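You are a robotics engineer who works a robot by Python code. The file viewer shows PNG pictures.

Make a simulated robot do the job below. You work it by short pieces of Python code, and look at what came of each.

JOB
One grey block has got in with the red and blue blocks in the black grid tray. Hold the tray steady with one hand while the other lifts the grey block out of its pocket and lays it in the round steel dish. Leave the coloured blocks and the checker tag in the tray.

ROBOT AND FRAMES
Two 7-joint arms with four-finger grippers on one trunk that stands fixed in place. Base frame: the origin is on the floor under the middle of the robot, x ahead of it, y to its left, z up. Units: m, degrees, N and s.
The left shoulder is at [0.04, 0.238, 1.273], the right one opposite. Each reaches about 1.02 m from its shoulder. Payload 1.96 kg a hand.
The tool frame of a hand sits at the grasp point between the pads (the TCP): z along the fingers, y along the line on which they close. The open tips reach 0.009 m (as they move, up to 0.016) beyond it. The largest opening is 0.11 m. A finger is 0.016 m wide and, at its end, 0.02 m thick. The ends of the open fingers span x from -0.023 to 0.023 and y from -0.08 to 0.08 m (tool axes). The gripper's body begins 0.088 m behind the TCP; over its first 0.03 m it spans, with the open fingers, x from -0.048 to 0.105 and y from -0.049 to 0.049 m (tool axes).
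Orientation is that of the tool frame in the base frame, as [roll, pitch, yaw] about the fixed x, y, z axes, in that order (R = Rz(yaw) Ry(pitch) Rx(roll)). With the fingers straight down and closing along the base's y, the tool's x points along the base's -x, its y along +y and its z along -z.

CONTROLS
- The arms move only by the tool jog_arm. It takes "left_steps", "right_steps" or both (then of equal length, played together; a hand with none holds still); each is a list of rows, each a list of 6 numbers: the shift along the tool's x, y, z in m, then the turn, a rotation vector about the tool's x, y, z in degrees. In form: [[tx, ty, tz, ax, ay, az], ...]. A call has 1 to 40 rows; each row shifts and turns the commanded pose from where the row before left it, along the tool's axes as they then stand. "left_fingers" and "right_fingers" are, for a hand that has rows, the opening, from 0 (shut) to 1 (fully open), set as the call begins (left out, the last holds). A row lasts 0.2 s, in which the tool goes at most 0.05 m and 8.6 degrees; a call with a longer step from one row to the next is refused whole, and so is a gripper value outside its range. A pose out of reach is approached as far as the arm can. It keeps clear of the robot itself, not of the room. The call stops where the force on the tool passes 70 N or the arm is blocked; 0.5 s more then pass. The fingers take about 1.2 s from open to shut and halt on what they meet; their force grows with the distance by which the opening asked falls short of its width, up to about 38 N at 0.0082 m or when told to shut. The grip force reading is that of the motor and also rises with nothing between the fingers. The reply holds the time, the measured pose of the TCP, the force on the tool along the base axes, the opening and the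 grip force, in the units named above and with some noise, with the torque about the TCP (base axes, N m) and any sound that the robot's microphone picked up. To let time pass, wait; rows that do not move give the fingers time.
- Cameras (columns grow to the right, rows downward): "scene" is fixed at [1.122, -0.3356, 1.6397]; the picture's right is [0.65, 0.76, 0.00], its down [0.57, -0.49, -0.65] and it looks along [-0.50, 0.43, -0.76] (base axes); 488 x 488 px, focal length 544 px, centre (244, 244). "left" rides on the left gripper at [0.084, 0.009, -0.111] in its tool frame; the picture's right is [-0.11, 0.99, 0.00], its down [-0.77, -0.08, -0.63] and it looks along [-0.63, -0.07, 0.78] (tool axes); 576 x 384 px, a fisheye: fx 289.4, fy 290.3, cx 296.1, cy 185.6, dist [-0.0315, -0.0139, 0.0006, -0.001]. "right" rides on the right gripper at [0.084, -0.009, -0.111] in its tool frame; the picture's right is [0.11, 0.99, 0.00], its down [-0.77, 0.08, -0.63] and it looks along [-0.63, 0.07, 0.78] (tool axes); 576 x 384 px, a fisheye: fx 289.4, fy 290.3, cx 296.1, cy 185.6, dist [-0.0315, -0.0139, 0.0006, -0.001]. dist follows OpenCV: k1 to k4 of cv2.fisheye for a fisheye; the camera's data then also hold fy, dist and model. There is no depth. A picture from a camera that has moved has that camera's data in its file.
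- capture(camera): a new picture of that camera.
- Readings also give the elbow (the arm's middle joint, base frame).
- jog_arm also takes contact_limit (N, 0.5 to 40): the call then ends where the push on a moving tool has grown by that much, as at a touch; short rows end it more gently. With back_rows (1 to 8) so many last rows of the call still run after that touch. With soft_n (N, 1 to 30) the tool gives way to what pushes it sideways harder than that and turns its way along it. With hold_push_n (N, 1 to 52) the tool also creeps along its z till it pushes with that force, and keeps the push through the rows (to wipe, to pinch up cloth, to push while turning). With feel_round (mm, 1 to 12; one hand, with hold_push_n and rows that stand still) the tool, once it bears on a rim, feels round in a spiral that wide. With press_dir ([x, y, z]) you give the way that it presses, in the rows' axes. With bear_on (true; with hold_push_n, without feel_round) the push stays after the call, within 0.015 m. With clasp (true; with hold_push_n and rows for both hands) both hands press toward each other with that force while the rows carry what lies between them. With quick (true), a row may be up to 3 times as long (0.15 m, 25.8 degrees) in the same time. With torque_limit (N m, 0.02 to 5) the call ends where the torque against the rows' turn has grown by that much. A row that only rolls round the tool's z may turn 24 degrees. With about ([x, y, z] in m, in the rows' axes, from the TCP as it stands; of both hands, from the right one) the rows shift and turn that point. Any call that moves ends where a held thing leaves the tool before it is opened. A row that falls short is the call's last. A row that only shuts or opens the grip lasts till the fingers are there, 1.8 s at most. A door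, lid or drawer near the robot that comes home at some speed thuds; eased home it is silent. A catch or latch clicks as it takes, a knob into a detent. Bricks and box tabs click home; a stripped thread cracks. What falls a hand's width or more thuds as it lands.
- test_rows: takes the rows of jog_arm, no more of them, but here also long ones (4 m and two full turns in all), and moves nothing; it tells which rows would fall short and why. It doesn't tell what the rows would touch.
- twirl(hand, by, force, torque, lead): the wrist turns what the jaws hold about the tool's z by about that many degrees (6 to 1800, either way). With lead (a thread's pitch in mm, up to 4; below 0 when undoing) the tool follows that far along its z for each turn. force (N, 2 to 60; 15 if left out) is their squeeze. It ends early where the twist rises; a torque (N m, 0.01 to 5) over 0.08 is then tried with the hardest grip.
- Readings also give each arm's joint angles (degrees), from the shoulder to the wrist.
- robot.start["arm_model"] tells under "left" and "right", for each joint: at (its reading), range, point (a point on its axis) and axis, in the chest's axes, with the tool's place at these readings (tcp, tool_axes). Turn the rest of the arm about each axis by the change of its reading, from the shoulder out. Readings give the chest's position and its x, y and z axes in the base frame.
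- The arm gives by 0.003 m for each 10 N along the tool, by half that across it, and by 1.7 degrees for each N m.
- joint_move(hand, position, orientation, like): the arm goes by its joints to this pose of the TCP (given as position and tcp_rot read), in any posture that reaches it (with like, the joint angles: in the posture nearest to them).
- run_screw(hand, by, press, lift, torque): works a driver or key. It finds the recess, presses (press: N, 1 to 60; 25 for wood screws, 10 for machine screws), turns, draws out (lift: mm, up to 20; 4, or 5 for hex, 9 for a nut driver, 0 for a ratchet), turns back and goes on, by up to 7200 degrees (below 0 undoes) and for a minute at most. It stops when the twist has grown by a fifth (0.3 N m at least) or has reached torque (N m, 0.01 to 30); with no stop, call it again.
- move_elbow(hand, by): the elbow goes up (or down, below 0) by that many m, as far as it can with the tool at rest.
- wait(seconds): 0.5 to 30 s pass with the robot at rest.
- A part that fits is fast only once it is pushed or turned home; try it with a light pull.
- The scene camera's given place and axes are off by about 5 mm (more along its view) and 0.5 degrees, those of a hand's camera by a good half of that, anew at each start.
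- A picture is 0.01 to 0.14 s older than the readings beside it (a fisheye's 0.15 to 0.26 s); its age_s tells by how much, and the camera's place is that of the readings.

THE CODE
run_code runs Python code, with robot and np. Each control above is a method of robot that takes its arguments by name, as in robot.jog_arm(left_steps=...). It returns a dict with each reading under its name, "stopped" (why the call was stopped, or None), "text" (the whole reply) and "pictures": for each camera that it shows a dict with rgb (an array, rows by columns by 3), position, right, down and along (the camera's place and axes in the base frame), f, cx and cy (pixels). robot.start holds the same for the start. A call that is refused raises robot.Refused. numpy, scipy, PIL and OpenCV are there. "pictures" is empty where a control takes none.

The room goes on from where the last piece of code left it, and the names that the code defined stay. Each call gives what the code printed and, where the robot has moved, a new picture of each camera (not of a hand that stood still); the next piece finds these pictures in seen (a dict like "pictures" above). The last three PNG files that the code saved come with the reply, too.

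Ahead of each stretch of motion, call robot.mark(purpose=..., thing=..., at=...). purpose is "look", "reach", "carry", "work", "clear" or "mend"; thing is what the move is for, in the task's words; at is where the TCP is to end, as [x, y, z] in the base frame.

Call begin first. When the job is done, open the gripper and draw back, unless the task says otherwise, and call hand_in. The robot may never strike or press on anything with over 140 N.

Request:
begin()

```text
The code runs in /workdir/runs/start0.
clock: 0.0
left_position: [0.5236, 0.2697, 1.0575]
left_tcp_rot: [180.0, -0.1, -171.3]
left_contact_force: [0.8, 0.5, 0.1]
left_torque: [0.0, 0.03, 0.01]
left_grip_width: 0.1101
left_grip_force: 0.2
left_joint angles: [84.8, 51.0, -81.0, 115.1, -130.7, 118.1, -147.3]
left_elbow: [0.3437, 0.563, 1.2509]
right_position: [0.4287, -0.1229, 1.1436]
right_tcp_rot: [179.9, -0.1, -171.4]
right_contact_force: [-0.3, -0.6, -1.3]
right_torque: [0.0, -0.03, -0.01]
right_grip_width: 0.1098
right_grip_force: 0.1
right_joint angles: [96.1, 34.9, -80.0, 127.3, -118.9, 120.5, -136.1]
right_elbow: [0.4216, -0.4678, 1.32]
chest position: [-0.0003, 0.0003, 1.2727]
chest axes: [[1.0, 0.0, 0.0], [0.0, 1.0, 0.0], [0.0, 0.0, 1.0]]
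at 0 s; pictures: scene, right, left
```

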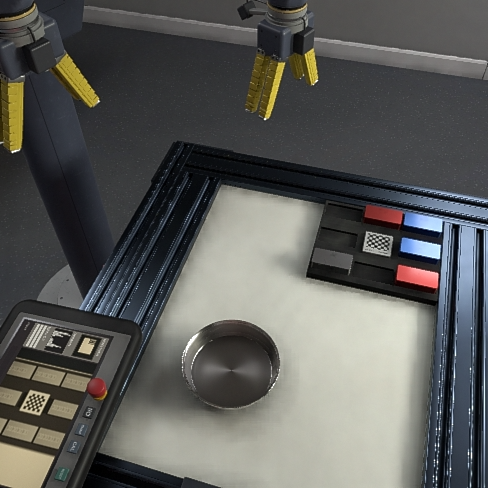

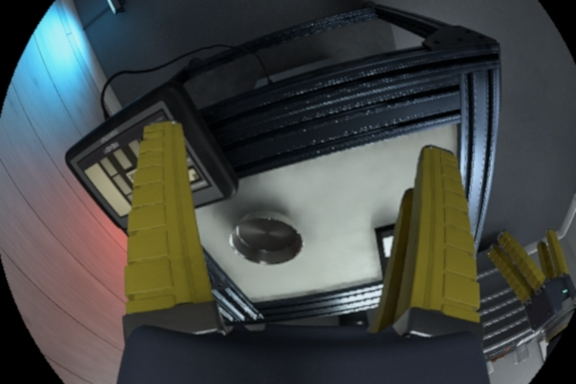

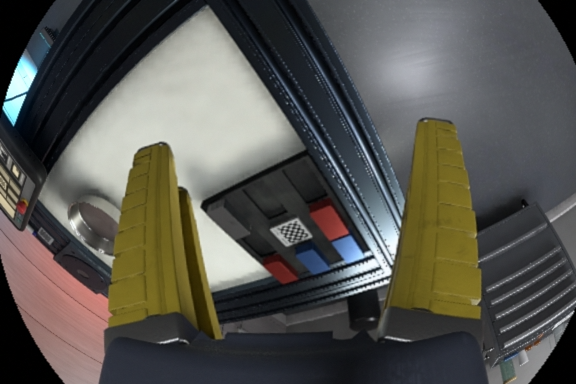

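```python
from PIL import Image
import cv2
S=robot.start
print(S.keys())
for k,p in S['pictures'].items():
    print(k,{a:(b if a!='rgb' else b.shape) for a,b in p.items()})
print(S['arm_model'])
def crop(p,box,sc,name):
    im=Image.fromarray(p['rgb']).crop(box)
    im=im.resize((im.width*sc,im.height*sc),Image.BICUBIC); im.save(name)
P=S['pictures']
crop(P['scene'],(290,180,460,320),6,'a.png')
crop(P['left'],(190,140,390,300),5,'b.png')
crop(P['scene'],(160,300,300,430),6,'c.png')
```

```text
dict_keys(['stopped', 'text', 'clock', 'left_position', 'left_tcp_rot', 'left_contact_force', 'left_torque', 'left_grip_width', 'left_grip_force', 'left_joint angles', 'left_elbow', 'right_position', 'right_tcp_rot', 'right_contact_force', 'right_torque', 'right_grip_width', 'right_grip_force', 'right_joint angles', 'right_elbow', 'chest position', 'chest axes', 'pictures', 'arm_model'])
scene {'position': array([ 1.122 , -0.3356,  1.6397]), 'right': array([0.6526, 0.7577, 0.    ]), 'down': array([ 0.5726, -0.4932, -0.6549]), 'along': array([-0.4962,  0.4274, -0.7557]), 'f': 543.5, 'cx': 244.0, 'cy': 244.0, 'age_s': 0.042, 'rgb': (488, 488, 3)}
right {'position': array([ 0.3477, -0.1457,  1.2543]), 'right': array([-0.2538,  0.9672,  0.0015]), 'down': array([0.7522, 0.1963, 0.629 ]), 'along': array([ 0.6081,  0.1607, -0.7774]), 'f': 289.4, 'cx': 296.1, 'cy': 185.6, 'fy': 290.3, 'dist': array([-0.0315, -0.0139,  0.0006, -0.001 ]), 'model': 'fisheye', 'age_s': 0.172, 'rgb': (384, 576, 3)}
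left {'position': array([0.44  , 0.2661, 1.1681]), 'right': array([-4.640e-02,  9.989e-01,  9.000e-04]), 'down': array([0.7753, 0.0355, 0.6306]), 'along': array([ 0.6298,  0.03  , -0.7761]), 'f': 289.4, 'cx': 296.1, 'cy': 185.6, 'fy': 290.3, 'dist': array([-0.0315, -0.0139,  0.0006, -0.001 ]), 'model': 'fisheye', 'age_s': 0.195, 'rgb': (384, 576, 3)}
{'left': {'at': [84.83, 51.0, -80.99, 115.12, -130.67, 118.08, -147.25], 'range': [[-66.0, 170.0], [-23.0, 147.0], [-147.0, 147.0], [2.0, 144.0], [-164.0, 164.0], [-164.0, 164.0], [-172.0, 172.0]], 'point': [[0.04, 0.1611, 0.0], [0.04, 0.2383, 0.0], [0.1232, 0.3415, -0.0075], [0.3431, 0.5617, -0.0222], [0.421, 0.4781, -0.0114], [0.5236, 0.2696, 0.0126], [0.5236, 0.2696, -0.0424]], 'axis': [[0.0, -1.0, 0.0], [0.0901, 0.0, 0.9959], [-0.6267, -0.7772, 0.0567], [0.0323, -0.0986, -0.9946], [-0.4389, 0.8926, -0.1027], [0.352, 0.791, 0.5004], [-0.0002, -0.0001, 1.0]], 'slides': [False, False, False, False, False, False, False], 'tcp': [0.5236, 0.2696, -0.2153], 'tool_axes': [[-0.9884, -0.1522, -0.0002], [-0.1522, 0.9884, 0.0001], [0.0002, 0.0001, -1.0]]}, 'right': {'at': [96.12, 34.91, -80.0, 127.31, -118.86, 120.5, -136.11], 'range': [[-66.0, 170.0], [-23.0, 147.0], [-147.0, 147.0], [2.0, 144.0], [-164.0, 164.0], [-164.0, 164.0], [-172.0, 172.0]], 'point': [[0.04, -0.1611, 0.0], [0.04, -0.2383, 0.0], [0.1483, -0.3143, 0.0116], [0.4188, -0.4648, 0.0464], [0.4441, -0.355, 0.0679], [0.4293, -0.1239, 0.0987], [0.4293, -0.1238, 0.0437]], 'axis': [[0.0, -1.0, 0.0], [0.1066, 0.0, -0.9943], [0.8154, -0.5722, 0.0874], [-0.2037, -0.1423, 0.9686], [-0.0634, 0.9892, 0.132], [-0.6874, 0.5281, -0.4985], [-0.0012, 0.0016, -1.0]], 'slides': [False, False, False, False, False, False, False], 'tcp': [0.429, -0.1235, -0.1291], 'tool_axes': [[-0.9888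, -0.1494, 0.0009], [-0.1494, 0.9888, 0.0017], [-0.0012, 0.0016, -1.0]]}}
at 0 s; pictures: a.png, b.png, c.png
```

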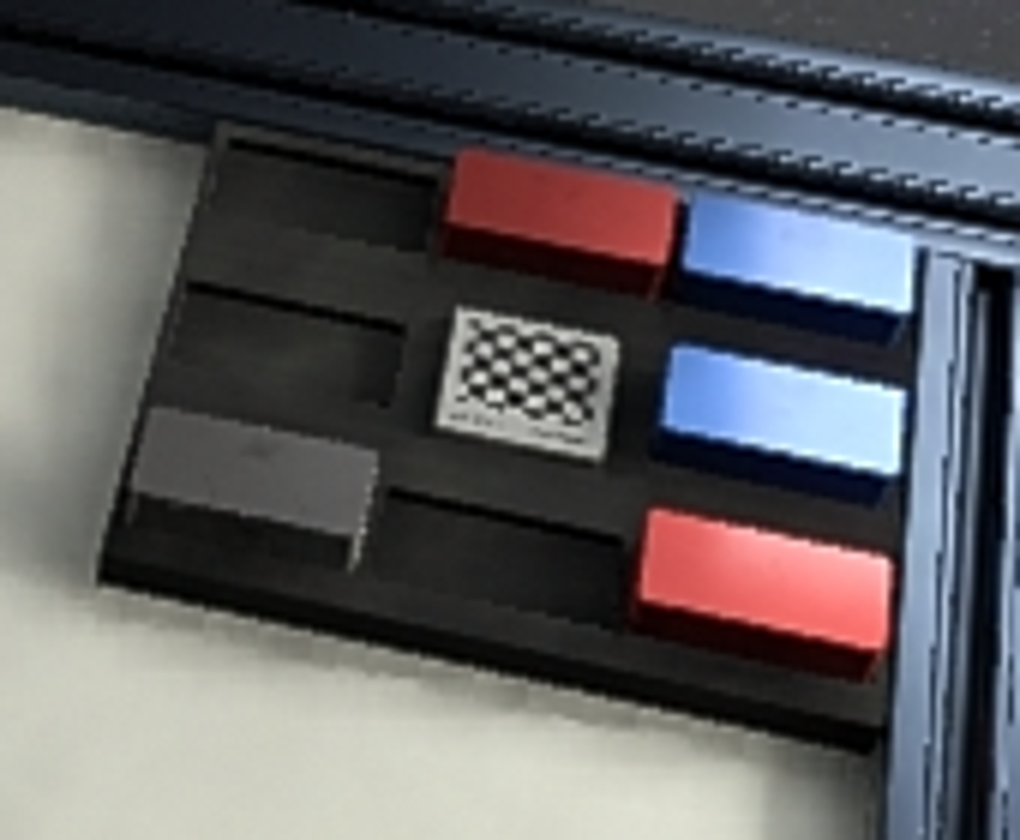

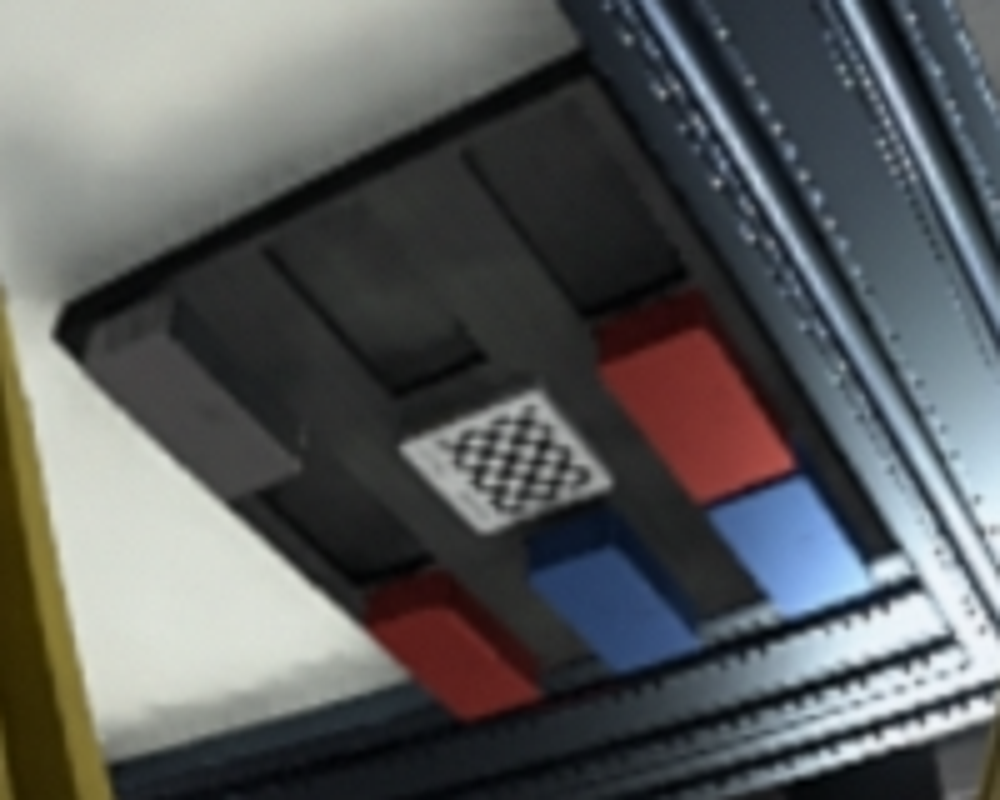

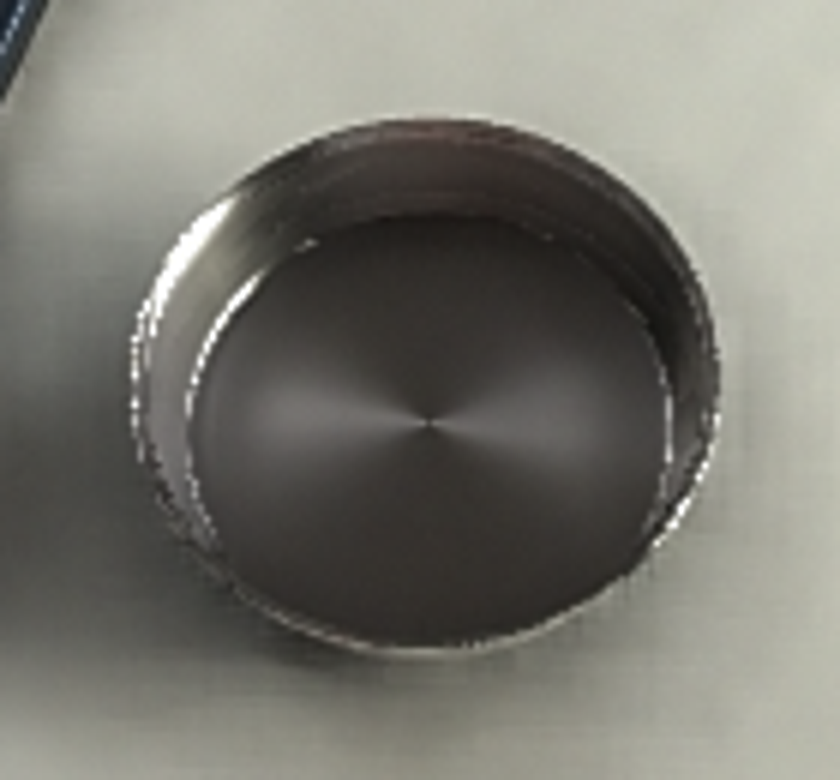

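```python
from scipy.spatial.transform import Rotation as Rot
np.set_printoptions(precision=4,suppress=True,linewidth=150)
def ray(p,uv):
    u,v=uv
    if p.get('model')=='fisheye':
        K=np.array([[p['f'],0,p['cx']],[0,p['fy'],p['cy']],[0,0,1.]])
        x,y=cv2.fisheye.undistortPoints(np.array([[[u,v]]],float),K,np.array(p['dist'],float))[0,0]
    else:
        x,y=(u-p['cx'])/p['f'],(v-p['cy'])/p['f']
    d=x*p['right']+y*p['down']+p['along']
    return np.array(p['position']),d/np.linalg.norm(d)
def proj(p,X):
    d=np.atleast_2d(X)-p['position']
    c=np.stack([d@p['right'],d@p['down'],d@p['along']],1)
    if p.get('model')=='fisheye':
        r=np.hypot(c[:,0],c[:,1]); th=np.arctan2(r,c[:,2]); k=p['dist']
        td=th*(1+k[0]*th**2+k[1]*th**4+k[2]*th**6+k[3]*th**8)
        return np.stack([p['cx']+p['f']*td*c[:,0]/r,p['cy']+p['fy']*td*c[:,1]/r],1)
    return np.stack([p['cx']+p['f']*c[:,0]/c[:,2],p['cy']+p['f']*c[:,1]/c[:,2]],1)
def tri(*obs):
    A=np.zeros((3,3));b=np.zeros(3);rs=[ray(p,uv) for p,uv in obs]
    for o,d in rs:
        M=np.eye(3)-np.outer(d,d);A+=M;b+=M@o
    X=np.linalg.solve(A,b)
    return X,[round(float(np.linalg.norm(np.cross(X-o,d))),4) for o,d in rs]
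def onz(p,uv,z):
    o,d=ray(p,uv);return o+d*(z-o[2])/d[2]
sa=lambda x,y:(290+x/6,180+y/6)
lb=lambda x,y:(190+x/5,140+y/5)
pairs={'tag1':((456,307),(539,387)),'tag2':((619,336),(613,484)),'tag3':((604,462),(486,536)),'tag4':((434,428),(400,446)),
'redA1':((459,150),(712,320)),'redA2':((678,188),(797,468)),'redA3':((668,264),(700,505)),'redA4':((442,221),(601,366)),
'grey1':((150,406),(172,330)),'grey2':((378,451),(301,467)),'grey3':((361,537),(228,498)),'grey4':((129,489),(88,363)),
'tray1':((219,122),(590,72)),'tray4':((101,562),(58,340)),
'redB1':((651,508),(449,593)),'redB2':((893,556),(543,697)),'redB3':((886,651),(464,722)),'redB4':((637,598),(366,628)),
'blueM1':((673,345),(615,545)),'blueM2':((905,388),(697,645)),'blueM3':((898,475),(615,675)),'blueM4':((661,425),(529,577))}
for k,(a,b) in pairs.items():
    print(k,*tri((P['scene'],sa(*a)),(P['left'],lb(*b))))
crop(P['right'],(215,195,325,285),8,'a.png')
crop(P['scene'],(220,0,340,130),7,'b.png')
crop(P['scene'],(0,0,130,170),6,'c.png')
```

```text
tag1 [0.7444 0.288  0.8727] [0.0065, 0.0065]
tag2 [0.7869 0.3144 0.8739] [0.0078, 0.0078]
tag3 [0.8158 0.2741 0.8719] [0.0064, 0.0064]
tag4 [0.7726 0.2463 0.8717] [0.0058, 0.0058]
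redA1 [0.7053 0.3328 0.8837] [0.006, 0.006]
redA2 [0.7645 0.3681 0.886 ] [0.0079, 0.0079]
redA3 [0.7829 0.3405 0.8852] [0.0075, 0.0075]
redA4 [0.723  0.3037 0.8845] [0.006, 0.006]
grey1 [0.7152 0.1821 0.8825] [0.0034, 0.0034]
grey2 [0.7723 0.2174 0.8829] [0.0065, 0.0065]
grey3 [0.7904 0.1917 0.8808] [0.0053, 0.0053]
grey4 [0.7325 0.1547 0.8804] [0.004, 0.004]
tray1 [0.6359 0.2947 0.8706] [0.0058, 0.0058]
tray4 [0.7389 0.1396 0.8643] [0.0032, 0.0032]
redB1 [0.8392 0.2632 0.8796] [0.0075, 0.0075]
redB2 [0.8987 0.2984 0.8834] [0.0081, 0.0081]
redB3 [0.918  0.2692 0.8833] [0.0076, 0.0076]
redB4 [0.8585 0.2336 0.8813] [0.0064, 0.0064]
blueM1 [0.8048 0.3159 0.884 ] [0.0074, 0.0074]
blueM2 [0.8628 0.3517 0.8848] [0.0095, 0.0095]
blueM3 [0.8817 0.3236 0.8844] [0.0083, 0.0083]
blueM4 [0.8226 0.2887 0.8836] [0.0066, 0.0066]
at 0 s; pictures: a.png, b.png, c.png
```

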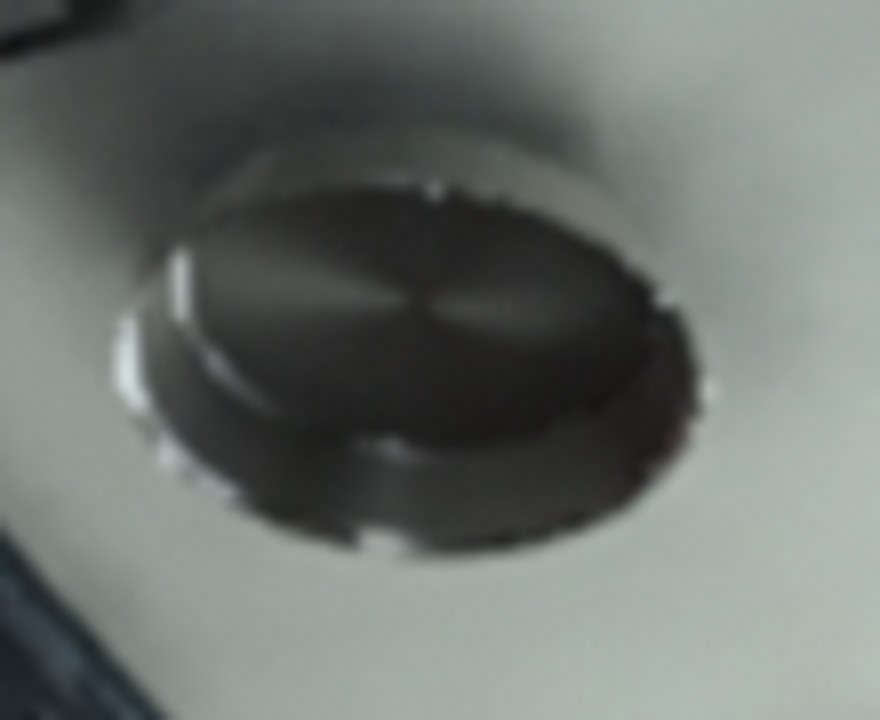

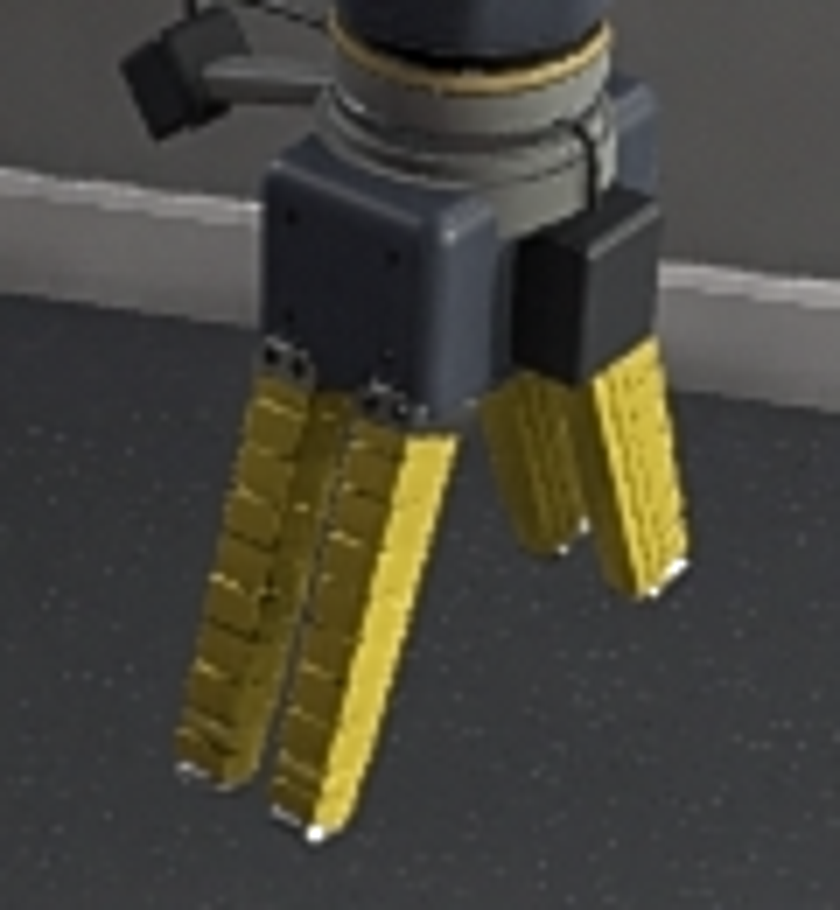

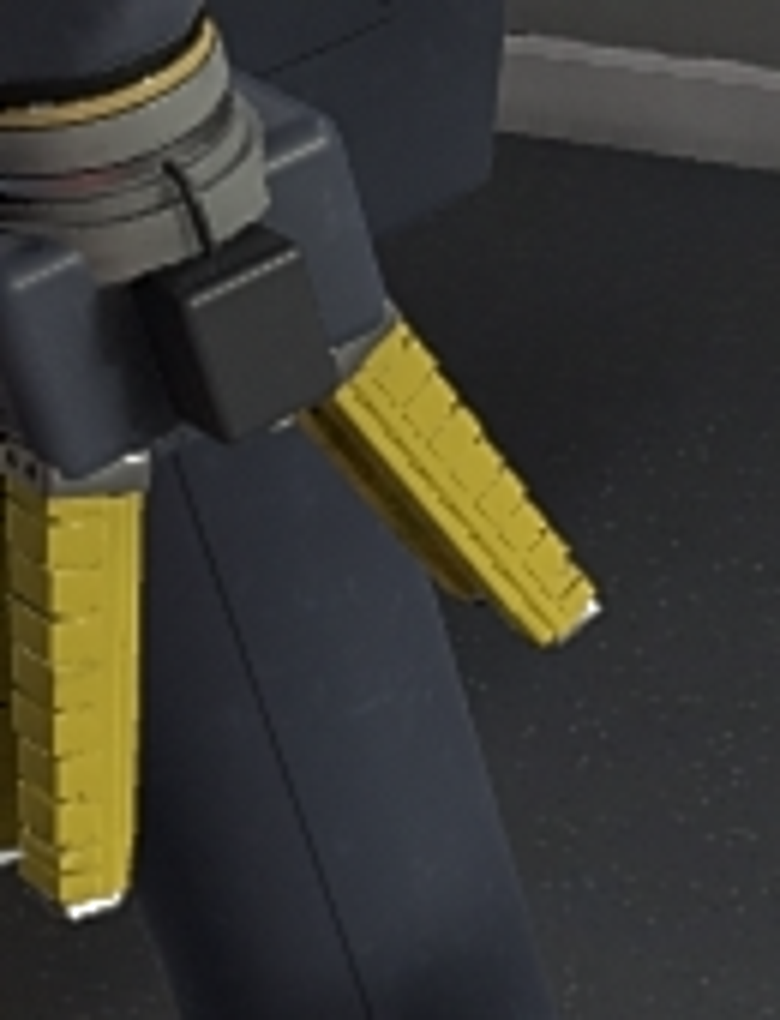

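```python
print('dish c',*tri((P['scene'],(160+430/6,300+424/6)),(P['right'],(215+420/8,195+301/8))))
for n,uv in {'rimL':(132,400),'rimR':(720,380),'rimT':(430,117),'rimB':(425,655)}.items():
    print(n,[onz(P['scene'],(160+uv[0]/6,300+uv[1]/6),z) for z in (0.88,0.89,0.9)])
def gam(p,box,sc,name,g=0.6):
    a=(255*(p['rgb']/255.)**g).astype(np.uint8)
    im=Image.fromarray(a).crop(box); im.resize((im.width*sc,im.height*sc),Image.BICUBIC).save(name)
gam(P['scene'],(0,120,488,488),3,'a.png');gam(P['right'],(50,0,530,340),3,'b.png');gam(P['left'],(0,0,420,340),3,'c.png')
def pose(r,h): return np.array(r[h+'_position']),Rot.from_euler('xyz',r[h+'_tcp_rot'],degrees=True)
def rows_to(p0,R0,path):
    rows=[]
    for p,R in path:
        rows.append(list(R0.inv().apply(p-p0))+list((R0.inv()*R).as_rotvec(degrees=True)));p0,R0=p,R
    return [[float(x) for x in r] for r in rows]
def axes(yaw):
    a=np.radians(yaw);return np.array([np.cos(a),np.sin(a),0]),np.array([-np.sin(a),np.cos(a),0])
yaw=31.5;u,v=axes(yaw);Z=np.array([0,0,1.])
def Rdown(yaw): return Rot.from_euler('xyz',[180,0,yaw-180],degrees=True)
pr,Rr=pose(S,'right')
for t in (0,10,14,16,18,20):
    R=Rot.from_rotvec(-v*t,degrees=True)*Rdown(yaw)
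    print(t,R.apply([0,0,1]),robot.test_rows(right_steps=rows_to(pr,Rr,[(np.array([0.75,0.185,0.98]),R),(np.array([0.75,0.185,0.885]),R)]))['text'])
```

```text
dish c [ 0.7963 -0.085   0.8562] [0.004, 0.004]
rimL [array([ 0.7508, -0.1425,  0.88  ]), array([ 0.7557, -0.145 ,  0.89  ]), array([ 0.7606, -0.1476,  0.9   ])]
rimR [array([ 0.8456, -0.0237,  0.88  ]), array([ 0.8492, -0.0278,  0.89  ]), array([ 0.8529, -0.0319,  0.9   ])]
rimT [array([ 0.7349, -0.029 ,  0.88  ]), array([ 0.74 , -0.033,  0.89 ]), array([ 0.745 , -0.0371,  0.9   ])]
rimB [array([ 0.853 , -0.1294,  0.88  ]), array([ 0.8566, -0.1321,  0.89  ]), array([ 0.8601, -0.1348,  0.9   ])]
0 [-0.  0. -1.] right hand would fall short: row 1, 2 (row 1: joint 7 at its end (1 is at the shoulder); short by 0.115 m and 6.0 degrees; no clear posture reaches the last pose from here)
10 [ 0.1481  0.0907 -0.9848] right hand would fall short: row 1, 2 (row 1: joint 7 at its end (1 is at the shoulder); short by 0.059 m and 3.0 degrees; no clear posture reaches the last pose from here; it does with the tool turned by [16.0, -26.0, 0.0] degrees about the base axes)
14 [ 0.2063  0.1264 -0.9703] right hand would fall short: row 1, 2 (row 1: joint 7 at its end (1 is at the shoulder); short by 0.034 m and 2.0 degrees; no clear posture reaches the last pose from here; it does with the tool turned by [16.0, -26.0, 0.0] degrees about the base axes)
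16 [ 0.235   0.144  -0.9613] right hand would fall short: row 1, 2 (row 1: joint 7 at its end (1 is at the shoulder); short by 0.02 m and 1.0 degrees; another posture of the arm reaches the last pose)
18 [ 0.2635  0.1615 -0.9511] right hand would fall short: row 2 (row 2: joint 7 at its end (1 is at the shoulder); short by 0.097 m and 1.0 degrees; another posture of the arm reaches the last pose)
20 [ 0.2916  0.1787 -0.9397] every row is in reach
at 0 s; pictures: scene, a.png, b.png, c.png
```

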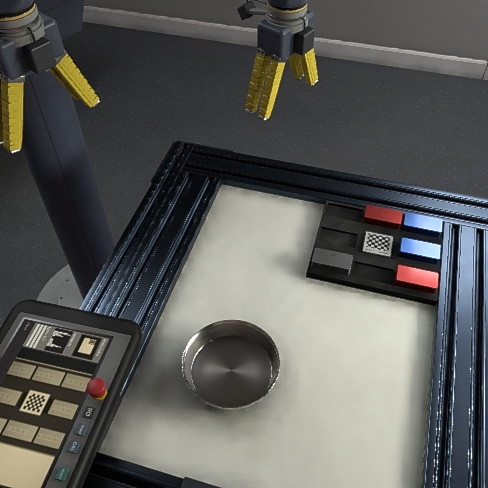

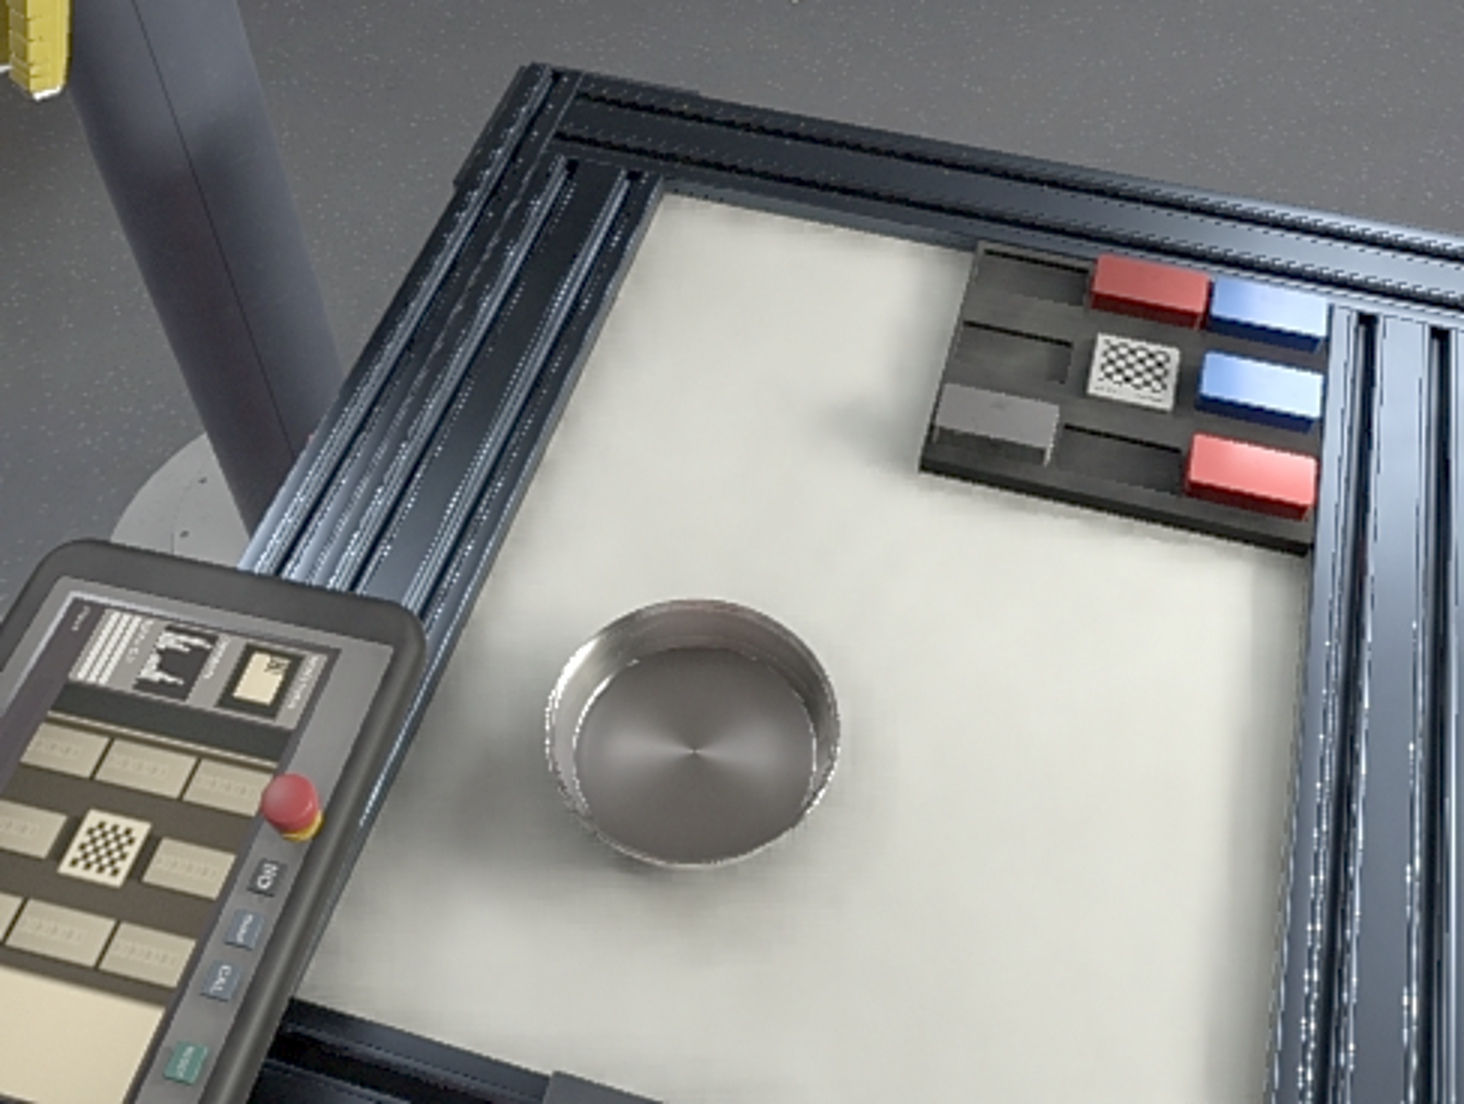

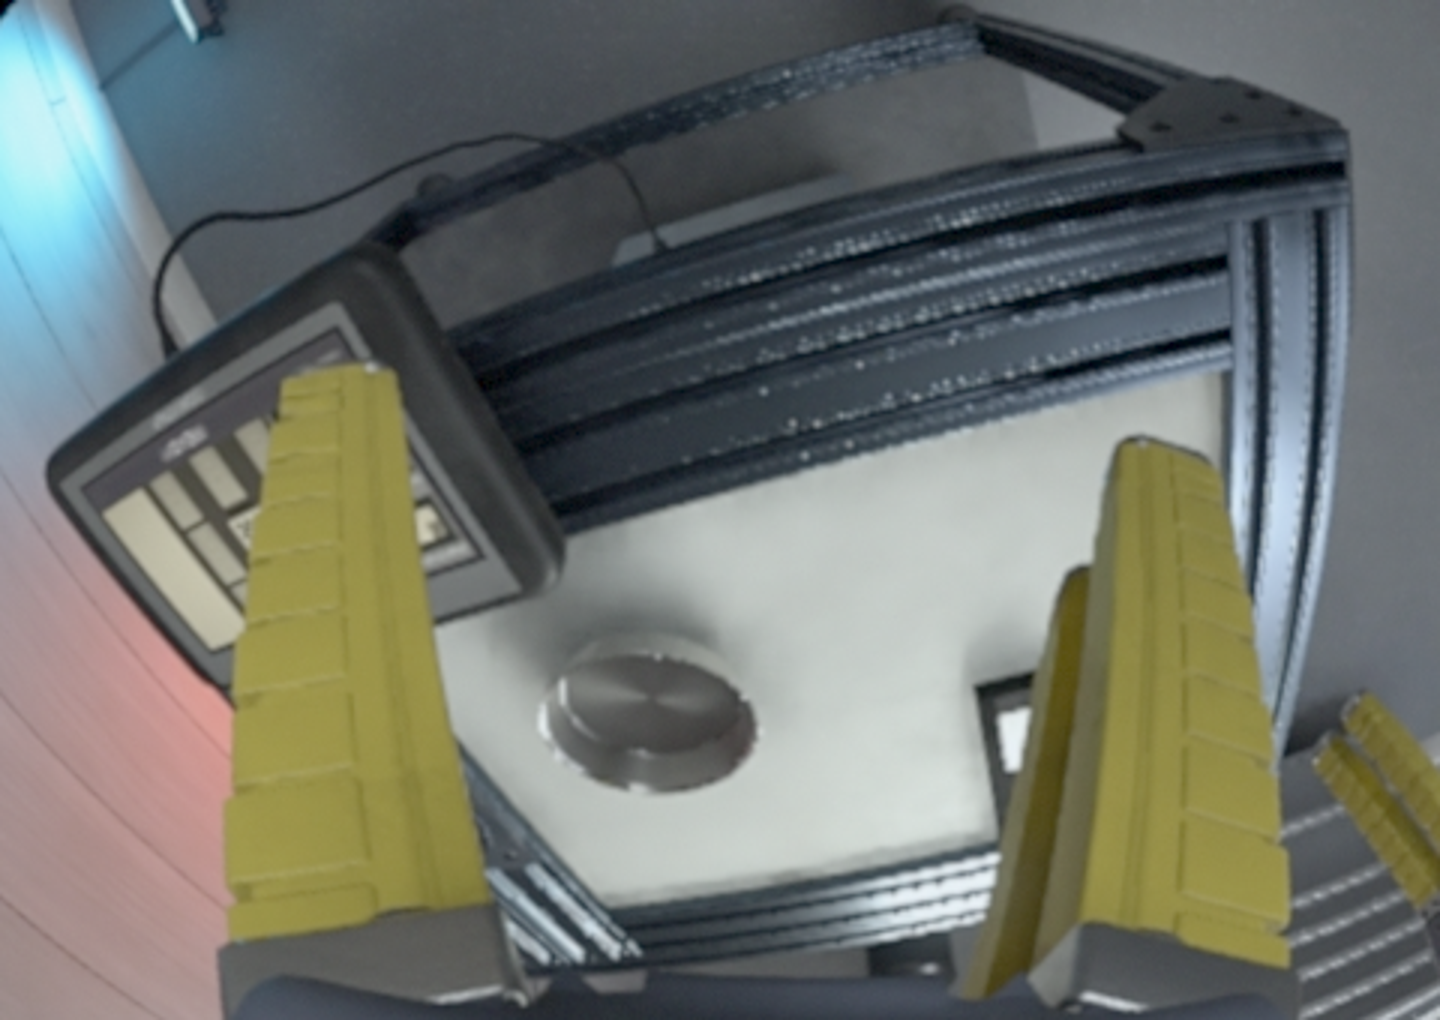

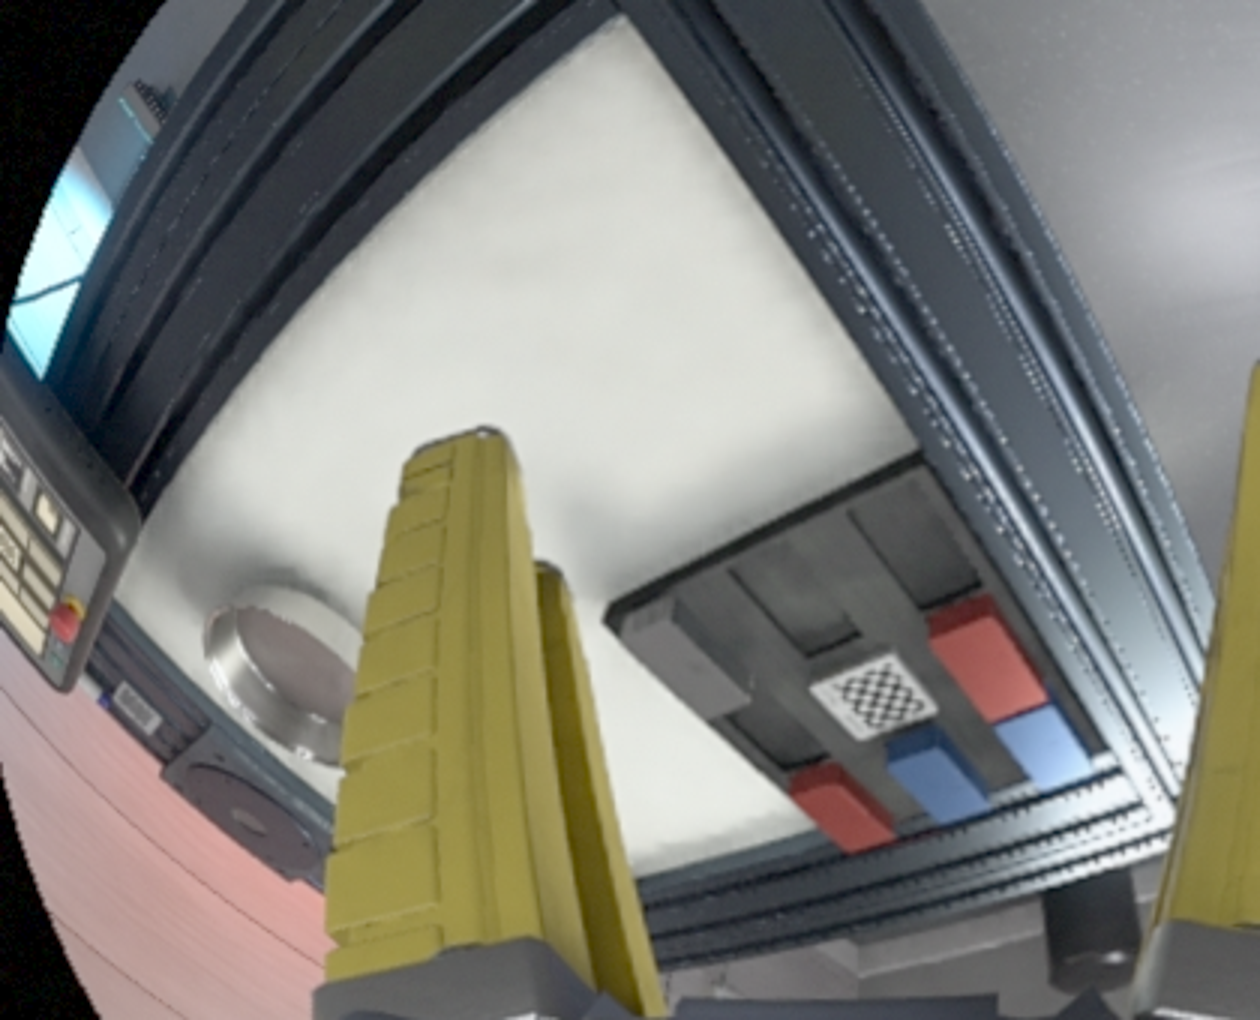

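```python
s3=lambda x,y:(x/3,120+y/3); r3=lambda x,y:(50+x/3,y/3); l3=lambda x,y:(x/3,y/3)
print('estop',*tri((P['scene'],s3(291,803)),(P['left'],l3(65,622))))
print('pend corner',*tri((P['scene'],s3(392,648)),(P['right'],r3(522,590)),(P['left'],l3(106,553))))
print('pend corner2',*tri((P['scene'],s3(63,577)),(P['right'],r3(337,302))))
print('table corner',*tri((P['scene'],s3(666,193)),(P['left'],l3(621,14))))
print('frame corner',*tri((P['scene'],s3(526,64)),(P['right'],r3(1349,132))))
from scipy.optimize import least_squares
CH=np.array(S['chest position'])
def fk(h,q):
    m=S['arm_model'][h];R=Rot.identity();t=np.zeros(3);pts=[]
    for i in range(7):
        a=np.array(m['axis'][i]);a=a/np.linalg.norm(a);p=np.array(m['point'][i])
        pts.append(R.apply(p)+t+CH)
        Ri=Rot.from_rotvec(a*(q[i]-m['at'][i]),degrees=True)
        t=t+R.apply(p-Ri.apply(p));R=R*Ri
    return R.apply(m['tcp'])+t+CH,R*Rot.from_matrix(np.array(m['tool_axes']).T),np.array(pts)
def ik(h,p,R,ez,q0=None):
    m=S['arm_model'][h];q0=np.array(m['at'] if q0 is None else q0)
    def f(q):
        a,B,pts=fk(h,q);return np.r_[(a-p)*100,(B*R.inv()).as_rotvec()*30,(pts[3][2]-ez)*2]
    s=least_squares(f,q0);return s.x,np.linalg.norm(s.fun[:6]),fk(h,s.x)[2][3]
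for t in (18,20,22,25):
    R=Rot.from_rotvec(-v*t,degrees=True)*Rdown(yaw)
    for ez in (1.05,1.15,1.2,1.3):
        q,e,el=ik('right',np.array([0.75,0.185,0.882]),R,ez);print(t,ez,q.round(0),round(e,3),el)
```

```text
estop [ 0.7196 -0.264   0.9216] [0.0007, 0.0007]
pend corner [ 0.6703 -0.1799  0.9074] [0.0014, 0.002, 0.0012]
pend corner2 [ 0.5195 -0.2882  0.9101] [0.0001, 0.0001]
table corner [0.454  0.1762 0.8617] [0.0022, 0.0022]
frame corner [0.2928 0.1738 0.8728] [0.0051, 0.0051]
18 1.05 [  60.  -27.  -15.   31. -207.   91. -208.] 0.007 [ 0.3934 -0.028   1.1061]
18 1.15 [  72.  -17.  -78.   31. -141.   78. -186.] 0.0 [ 0.4354 -0.0789  1.15  ]
18 1.2 [  82.  -18. -117.   31.  -96.   63. -178.] 0.0 [ 0.4451 -0.0726  1.2   ]
18 1.3 [  90.  -31. -180.   31.  -12.   49. -194.] 0.007 [ 0.4204 -0.0119  1.2428]
20 1.05 [  57.  -27.  -16.   35. -207.   92. -208.] 0.004 [ 0.387  -0.0318  1.0887]
20 1.15 [  72.  -14.  -83.   35. -137.   75. -181.] 0.0 [ 0.4418 -0.0959  1.15  ]
20 1.2 [  82.  -16. -114.   35. -101.   61. -173.] 0.0 [ 0.4512 -0.0886  1.2   ]
20 1.3 [  93.  -31. -179.   35.  -11.   43. -192.] 0.004 [ 0.4211 -0.0116  1.2569]
22 1.05 [  55.  -26.  -17.   40. -207.   92. -208.] 0.002 [ 0.381  -0.0354  1.0742]
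22 1.15 [  73.  -13.  -86.   40. -136.   73. -176.] 0.0 [ 0.4464 -0.1096  1.15  ]
22 1.2 [  82.  -14. -113.   40. -105.   59. -169.] 0.0 [ 0.4557 -0.1016  1.2   ]
22 1.3 [  94.  -31. -178.   40.   -9.   37. -191.] 0.003 [ 0.4213 -0.0115  1.2678]
25 1.05 [  52.  -25.  -18.   45. -206.   91. -208.] 0.0 [ 0.3726 -0.0406  1.0556]
25 1.15 [  73.  -10.  -89.   45. -135.   69. -170.] 0.0 [ 0.4514 -0.1268  1.15  ]
25 1.2 [  82.  -12. -112.   45. -110.   56. -163.] 0.0 [ 0.4606 -0.1175  1.2   ]
25 1.3 [  96.  -31. -177.   45.   -7.   30. -189.] 0.001 [ 0.4213 -0.0116  1.2804]
at 0 s; pictures: none, as the robot has not moved
```

```python
from scipy.spatial.transform import Slerp
def ease(n,a=0.25):
    t=(np.arange(n)+.5)/n; w=np.minimum(1,np.minimum(t,1-t)/a); return np.cumsum(w)/w.sum()
def line(p0,R0,p1,R1,n):
    sl=Slerp([0,1],Rot.concatenate([R0,R1]));return [(p0+(p1-p0)*s,sl(min(s,1.))) for s in ease(n)]
G=np.array([0.7526,0.1865,0.882])
RR=Rot.from_rotvec(-v*22,degrees=True)*Rdown(yaw)
RL=Rot.from_rotvec(-u*20,degrees=True)*Rdown(yaw)
print(RL.apply([0,0,1])@v)
pl,Rl=pose(S,'left')
gR=G+0.008*Z; gL=G+0.085*v+0.005*Z
hR=gR-0.075*RR.apply([0,0,1]); hL=gL-0.065*RL.apply([0,0,1])
print(hR,hL)
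n=13
rr=rows_to(pr,Rr,line(pr,Rr,hR,RR,n)+[(hR,RR),(gR,RR),(gR+0.08*Z,RR),(np.array([0.796,-0.085,0.96]),RR),(np.array([0.796,-0.085,0.885]),RR)])
rl=rows_to(pl,Rl,line(pl,Rl,hL,RL,n)+[(gL,RL)]*5)
print(robot.test_rows(left_steps=rl,right_steps=rr)['text'])
print(robot.test_rows(left_steps=rl)['text'])
print(robot.test_rows(right_steps=rr)['text'])
for ez in (1.15,1.25): print(ik('left',gL,RL,ez))
```

```text
-0.34202014332566855
[0.7286 0.1718 0.9595] [0.6966 0.2779 0.9481]
right hand would fall short: row 17, 18 (row 17: joint 7 at its end (1 is at the shoulder); short by 0.052 m and 0.0 degrees; another posture of the arm reaches the last pose)
every row is in reach
right hand would fall short: row 17, 18 (row 17: joint 7 at its end (1 is at the shoulder); short by 0.045 m and 0.0 degrees; another posture of the arm reaches the last pose)
(array([  68.9379,   40.6279,  -79.5662,   77.7194, -118.1693,   76.4758, -135.7753]), np.float64(1.1321579437641014e-13), array([0.375 , 0.5021, 1.15  ]))
(array([  88.6866,   38.5596, -115.743 ,   77.7148,  -89.4556,   52.9396, -129.8712]), np.float64(1.3746805842530245e-11), array([0.4039, 0.4912, 1.25  ]))
at 0 s; pictures: scene
```

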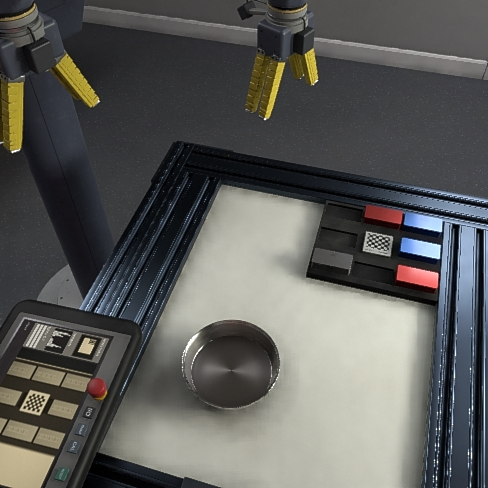

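```python
RD=Rot.from_euler('z',-25,degrees=True)*RR
rr=rows_to(pr,Rr,line(pr,Rr,hR,RR,n)+[(gR,RR),(gR+0.08*Z,RR),(np.array([0.796,-0.085,0.96]),RD),(np.array([0.796,-0.085,0.885]),RD)])
rl=rows_to(pl,Rl,line(pl,Rl,hL,RL,n)+[(gL,RL)]*4)
t=robot.test_rows(left_steps=rl,right_steps=rr)['text'];print(t)
print(np.linalg.norm(np.array(rr[:n])[:,:3],axis=1).max())
if 'every row' in t:
    robot.mark(purpose='reach',thing='black grid tray (left hand) and grey block (right hand)',at=hR.tolist())
    r=robot.jog_arm(left_steps=rl[:n],right_steps=rr[:n],left_fingers=0.0,right_fingers=0.48)
    print(r['text'])
```

```text
every row is in reach
0.04698696011049977
clock: 3.1
left_position: [0.6972, 0.2775, 0.9493]
left_tcp_rot: [-160.0, 0.2, -148.3]
left_contact_force: [0.0, -0.1, 0.4]
left_torque: [0.01, -0.02, 0.01]
left_grip_width: 0.0
left_grip_force: 26.1
left_joint angles: [66.9, 43.5, -67.8, 83.4, -126.0, 89.7, -139.4]
left_elbow: [0.3583, 0.5191, 1.1519]
right_position: [0.7289, 0.1688, 0.9601]
right_tcp_rot: [-180.0, 21.6, -148.5]
right_contact_force: [0.0, -0.3, 0.1]
right_torque: [0.03, 0.0, 0.01]
right_grip_width: 0.0543
right_grip_force: 3.0
right_joint angles: [82.5, -5.5, -93.9, 57.1, -128.6, 76.8, -166.5]
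right_elbow: [0.4744, -0.1632, 1.2133]
left joints allow a turn about the tool's z of: [40.0, -330.0]
right joints allow a turn about the tool's z of: [350.0, -10.0]
chest position: [-0.0003, 0.0002, 1.2727]
chest axes: [[1.0, -0.0001, 0.0], [0.0001, 1.0, 0.0001], [0.0, -0.0001, 1.0]]
at 3 s; pictures: scene, right, left
```

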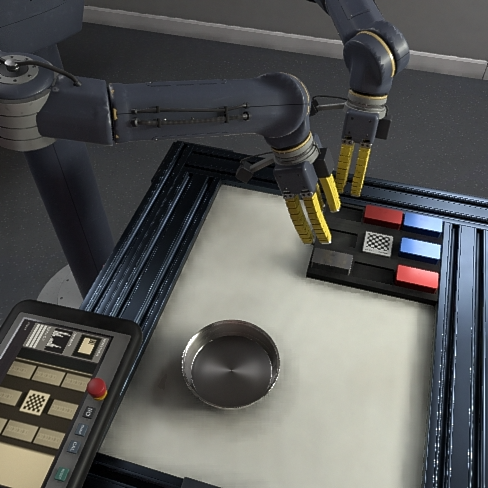

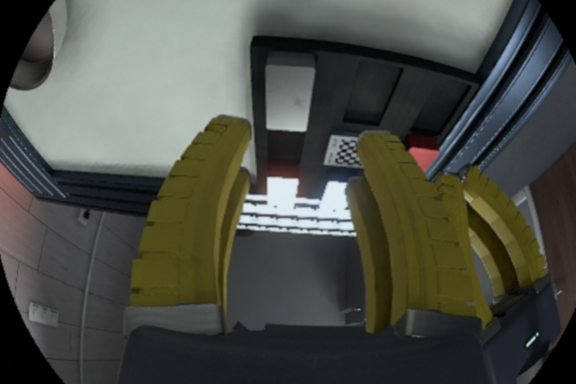

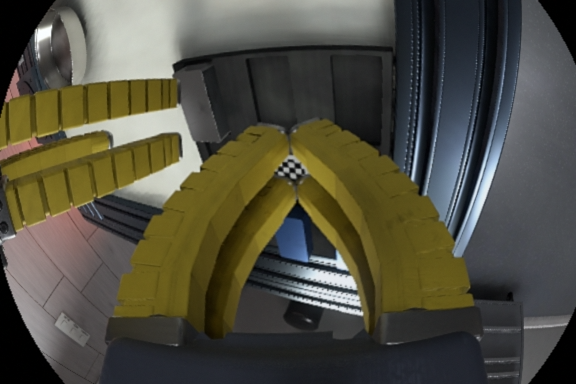

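```python
def cap(c,n=4):
    L=[robot.capture(camera=c) for _ in range(n)]
    ps=[x['pictures'][c] for x in L];p=dict(ps[-1])
    p['rgb']=np.mean([q['rgb'] for q in ps],0).astype(np.uint8)
    for k in ('position','right','down','along'):p[k]=np.mean([q[k] for q in ps],0)
    return p,L[-1]
Q={}
for c in ('left','right','scene'): Q[c],x=cap(c)
print(x['text'])
for c in ('left','right'): print(Q[c]['position'],seen[c]['position'])
gam(Q['right'],(235,20,495,220),5,'a.png');gam(Q['left'],(160,30,410,200),5,'b.png');gam(Q['scene'],(230,100,450,310),5,'c.png')
```

```text
taken
[0.602  0.2748 1.0494] [0.602  0.2748 1.0494]
[0.6312 0.1002 1.0315] [0.6312 0.1002 1.0315]
at 3 s; pictures: a.png, b.png, c.png
```

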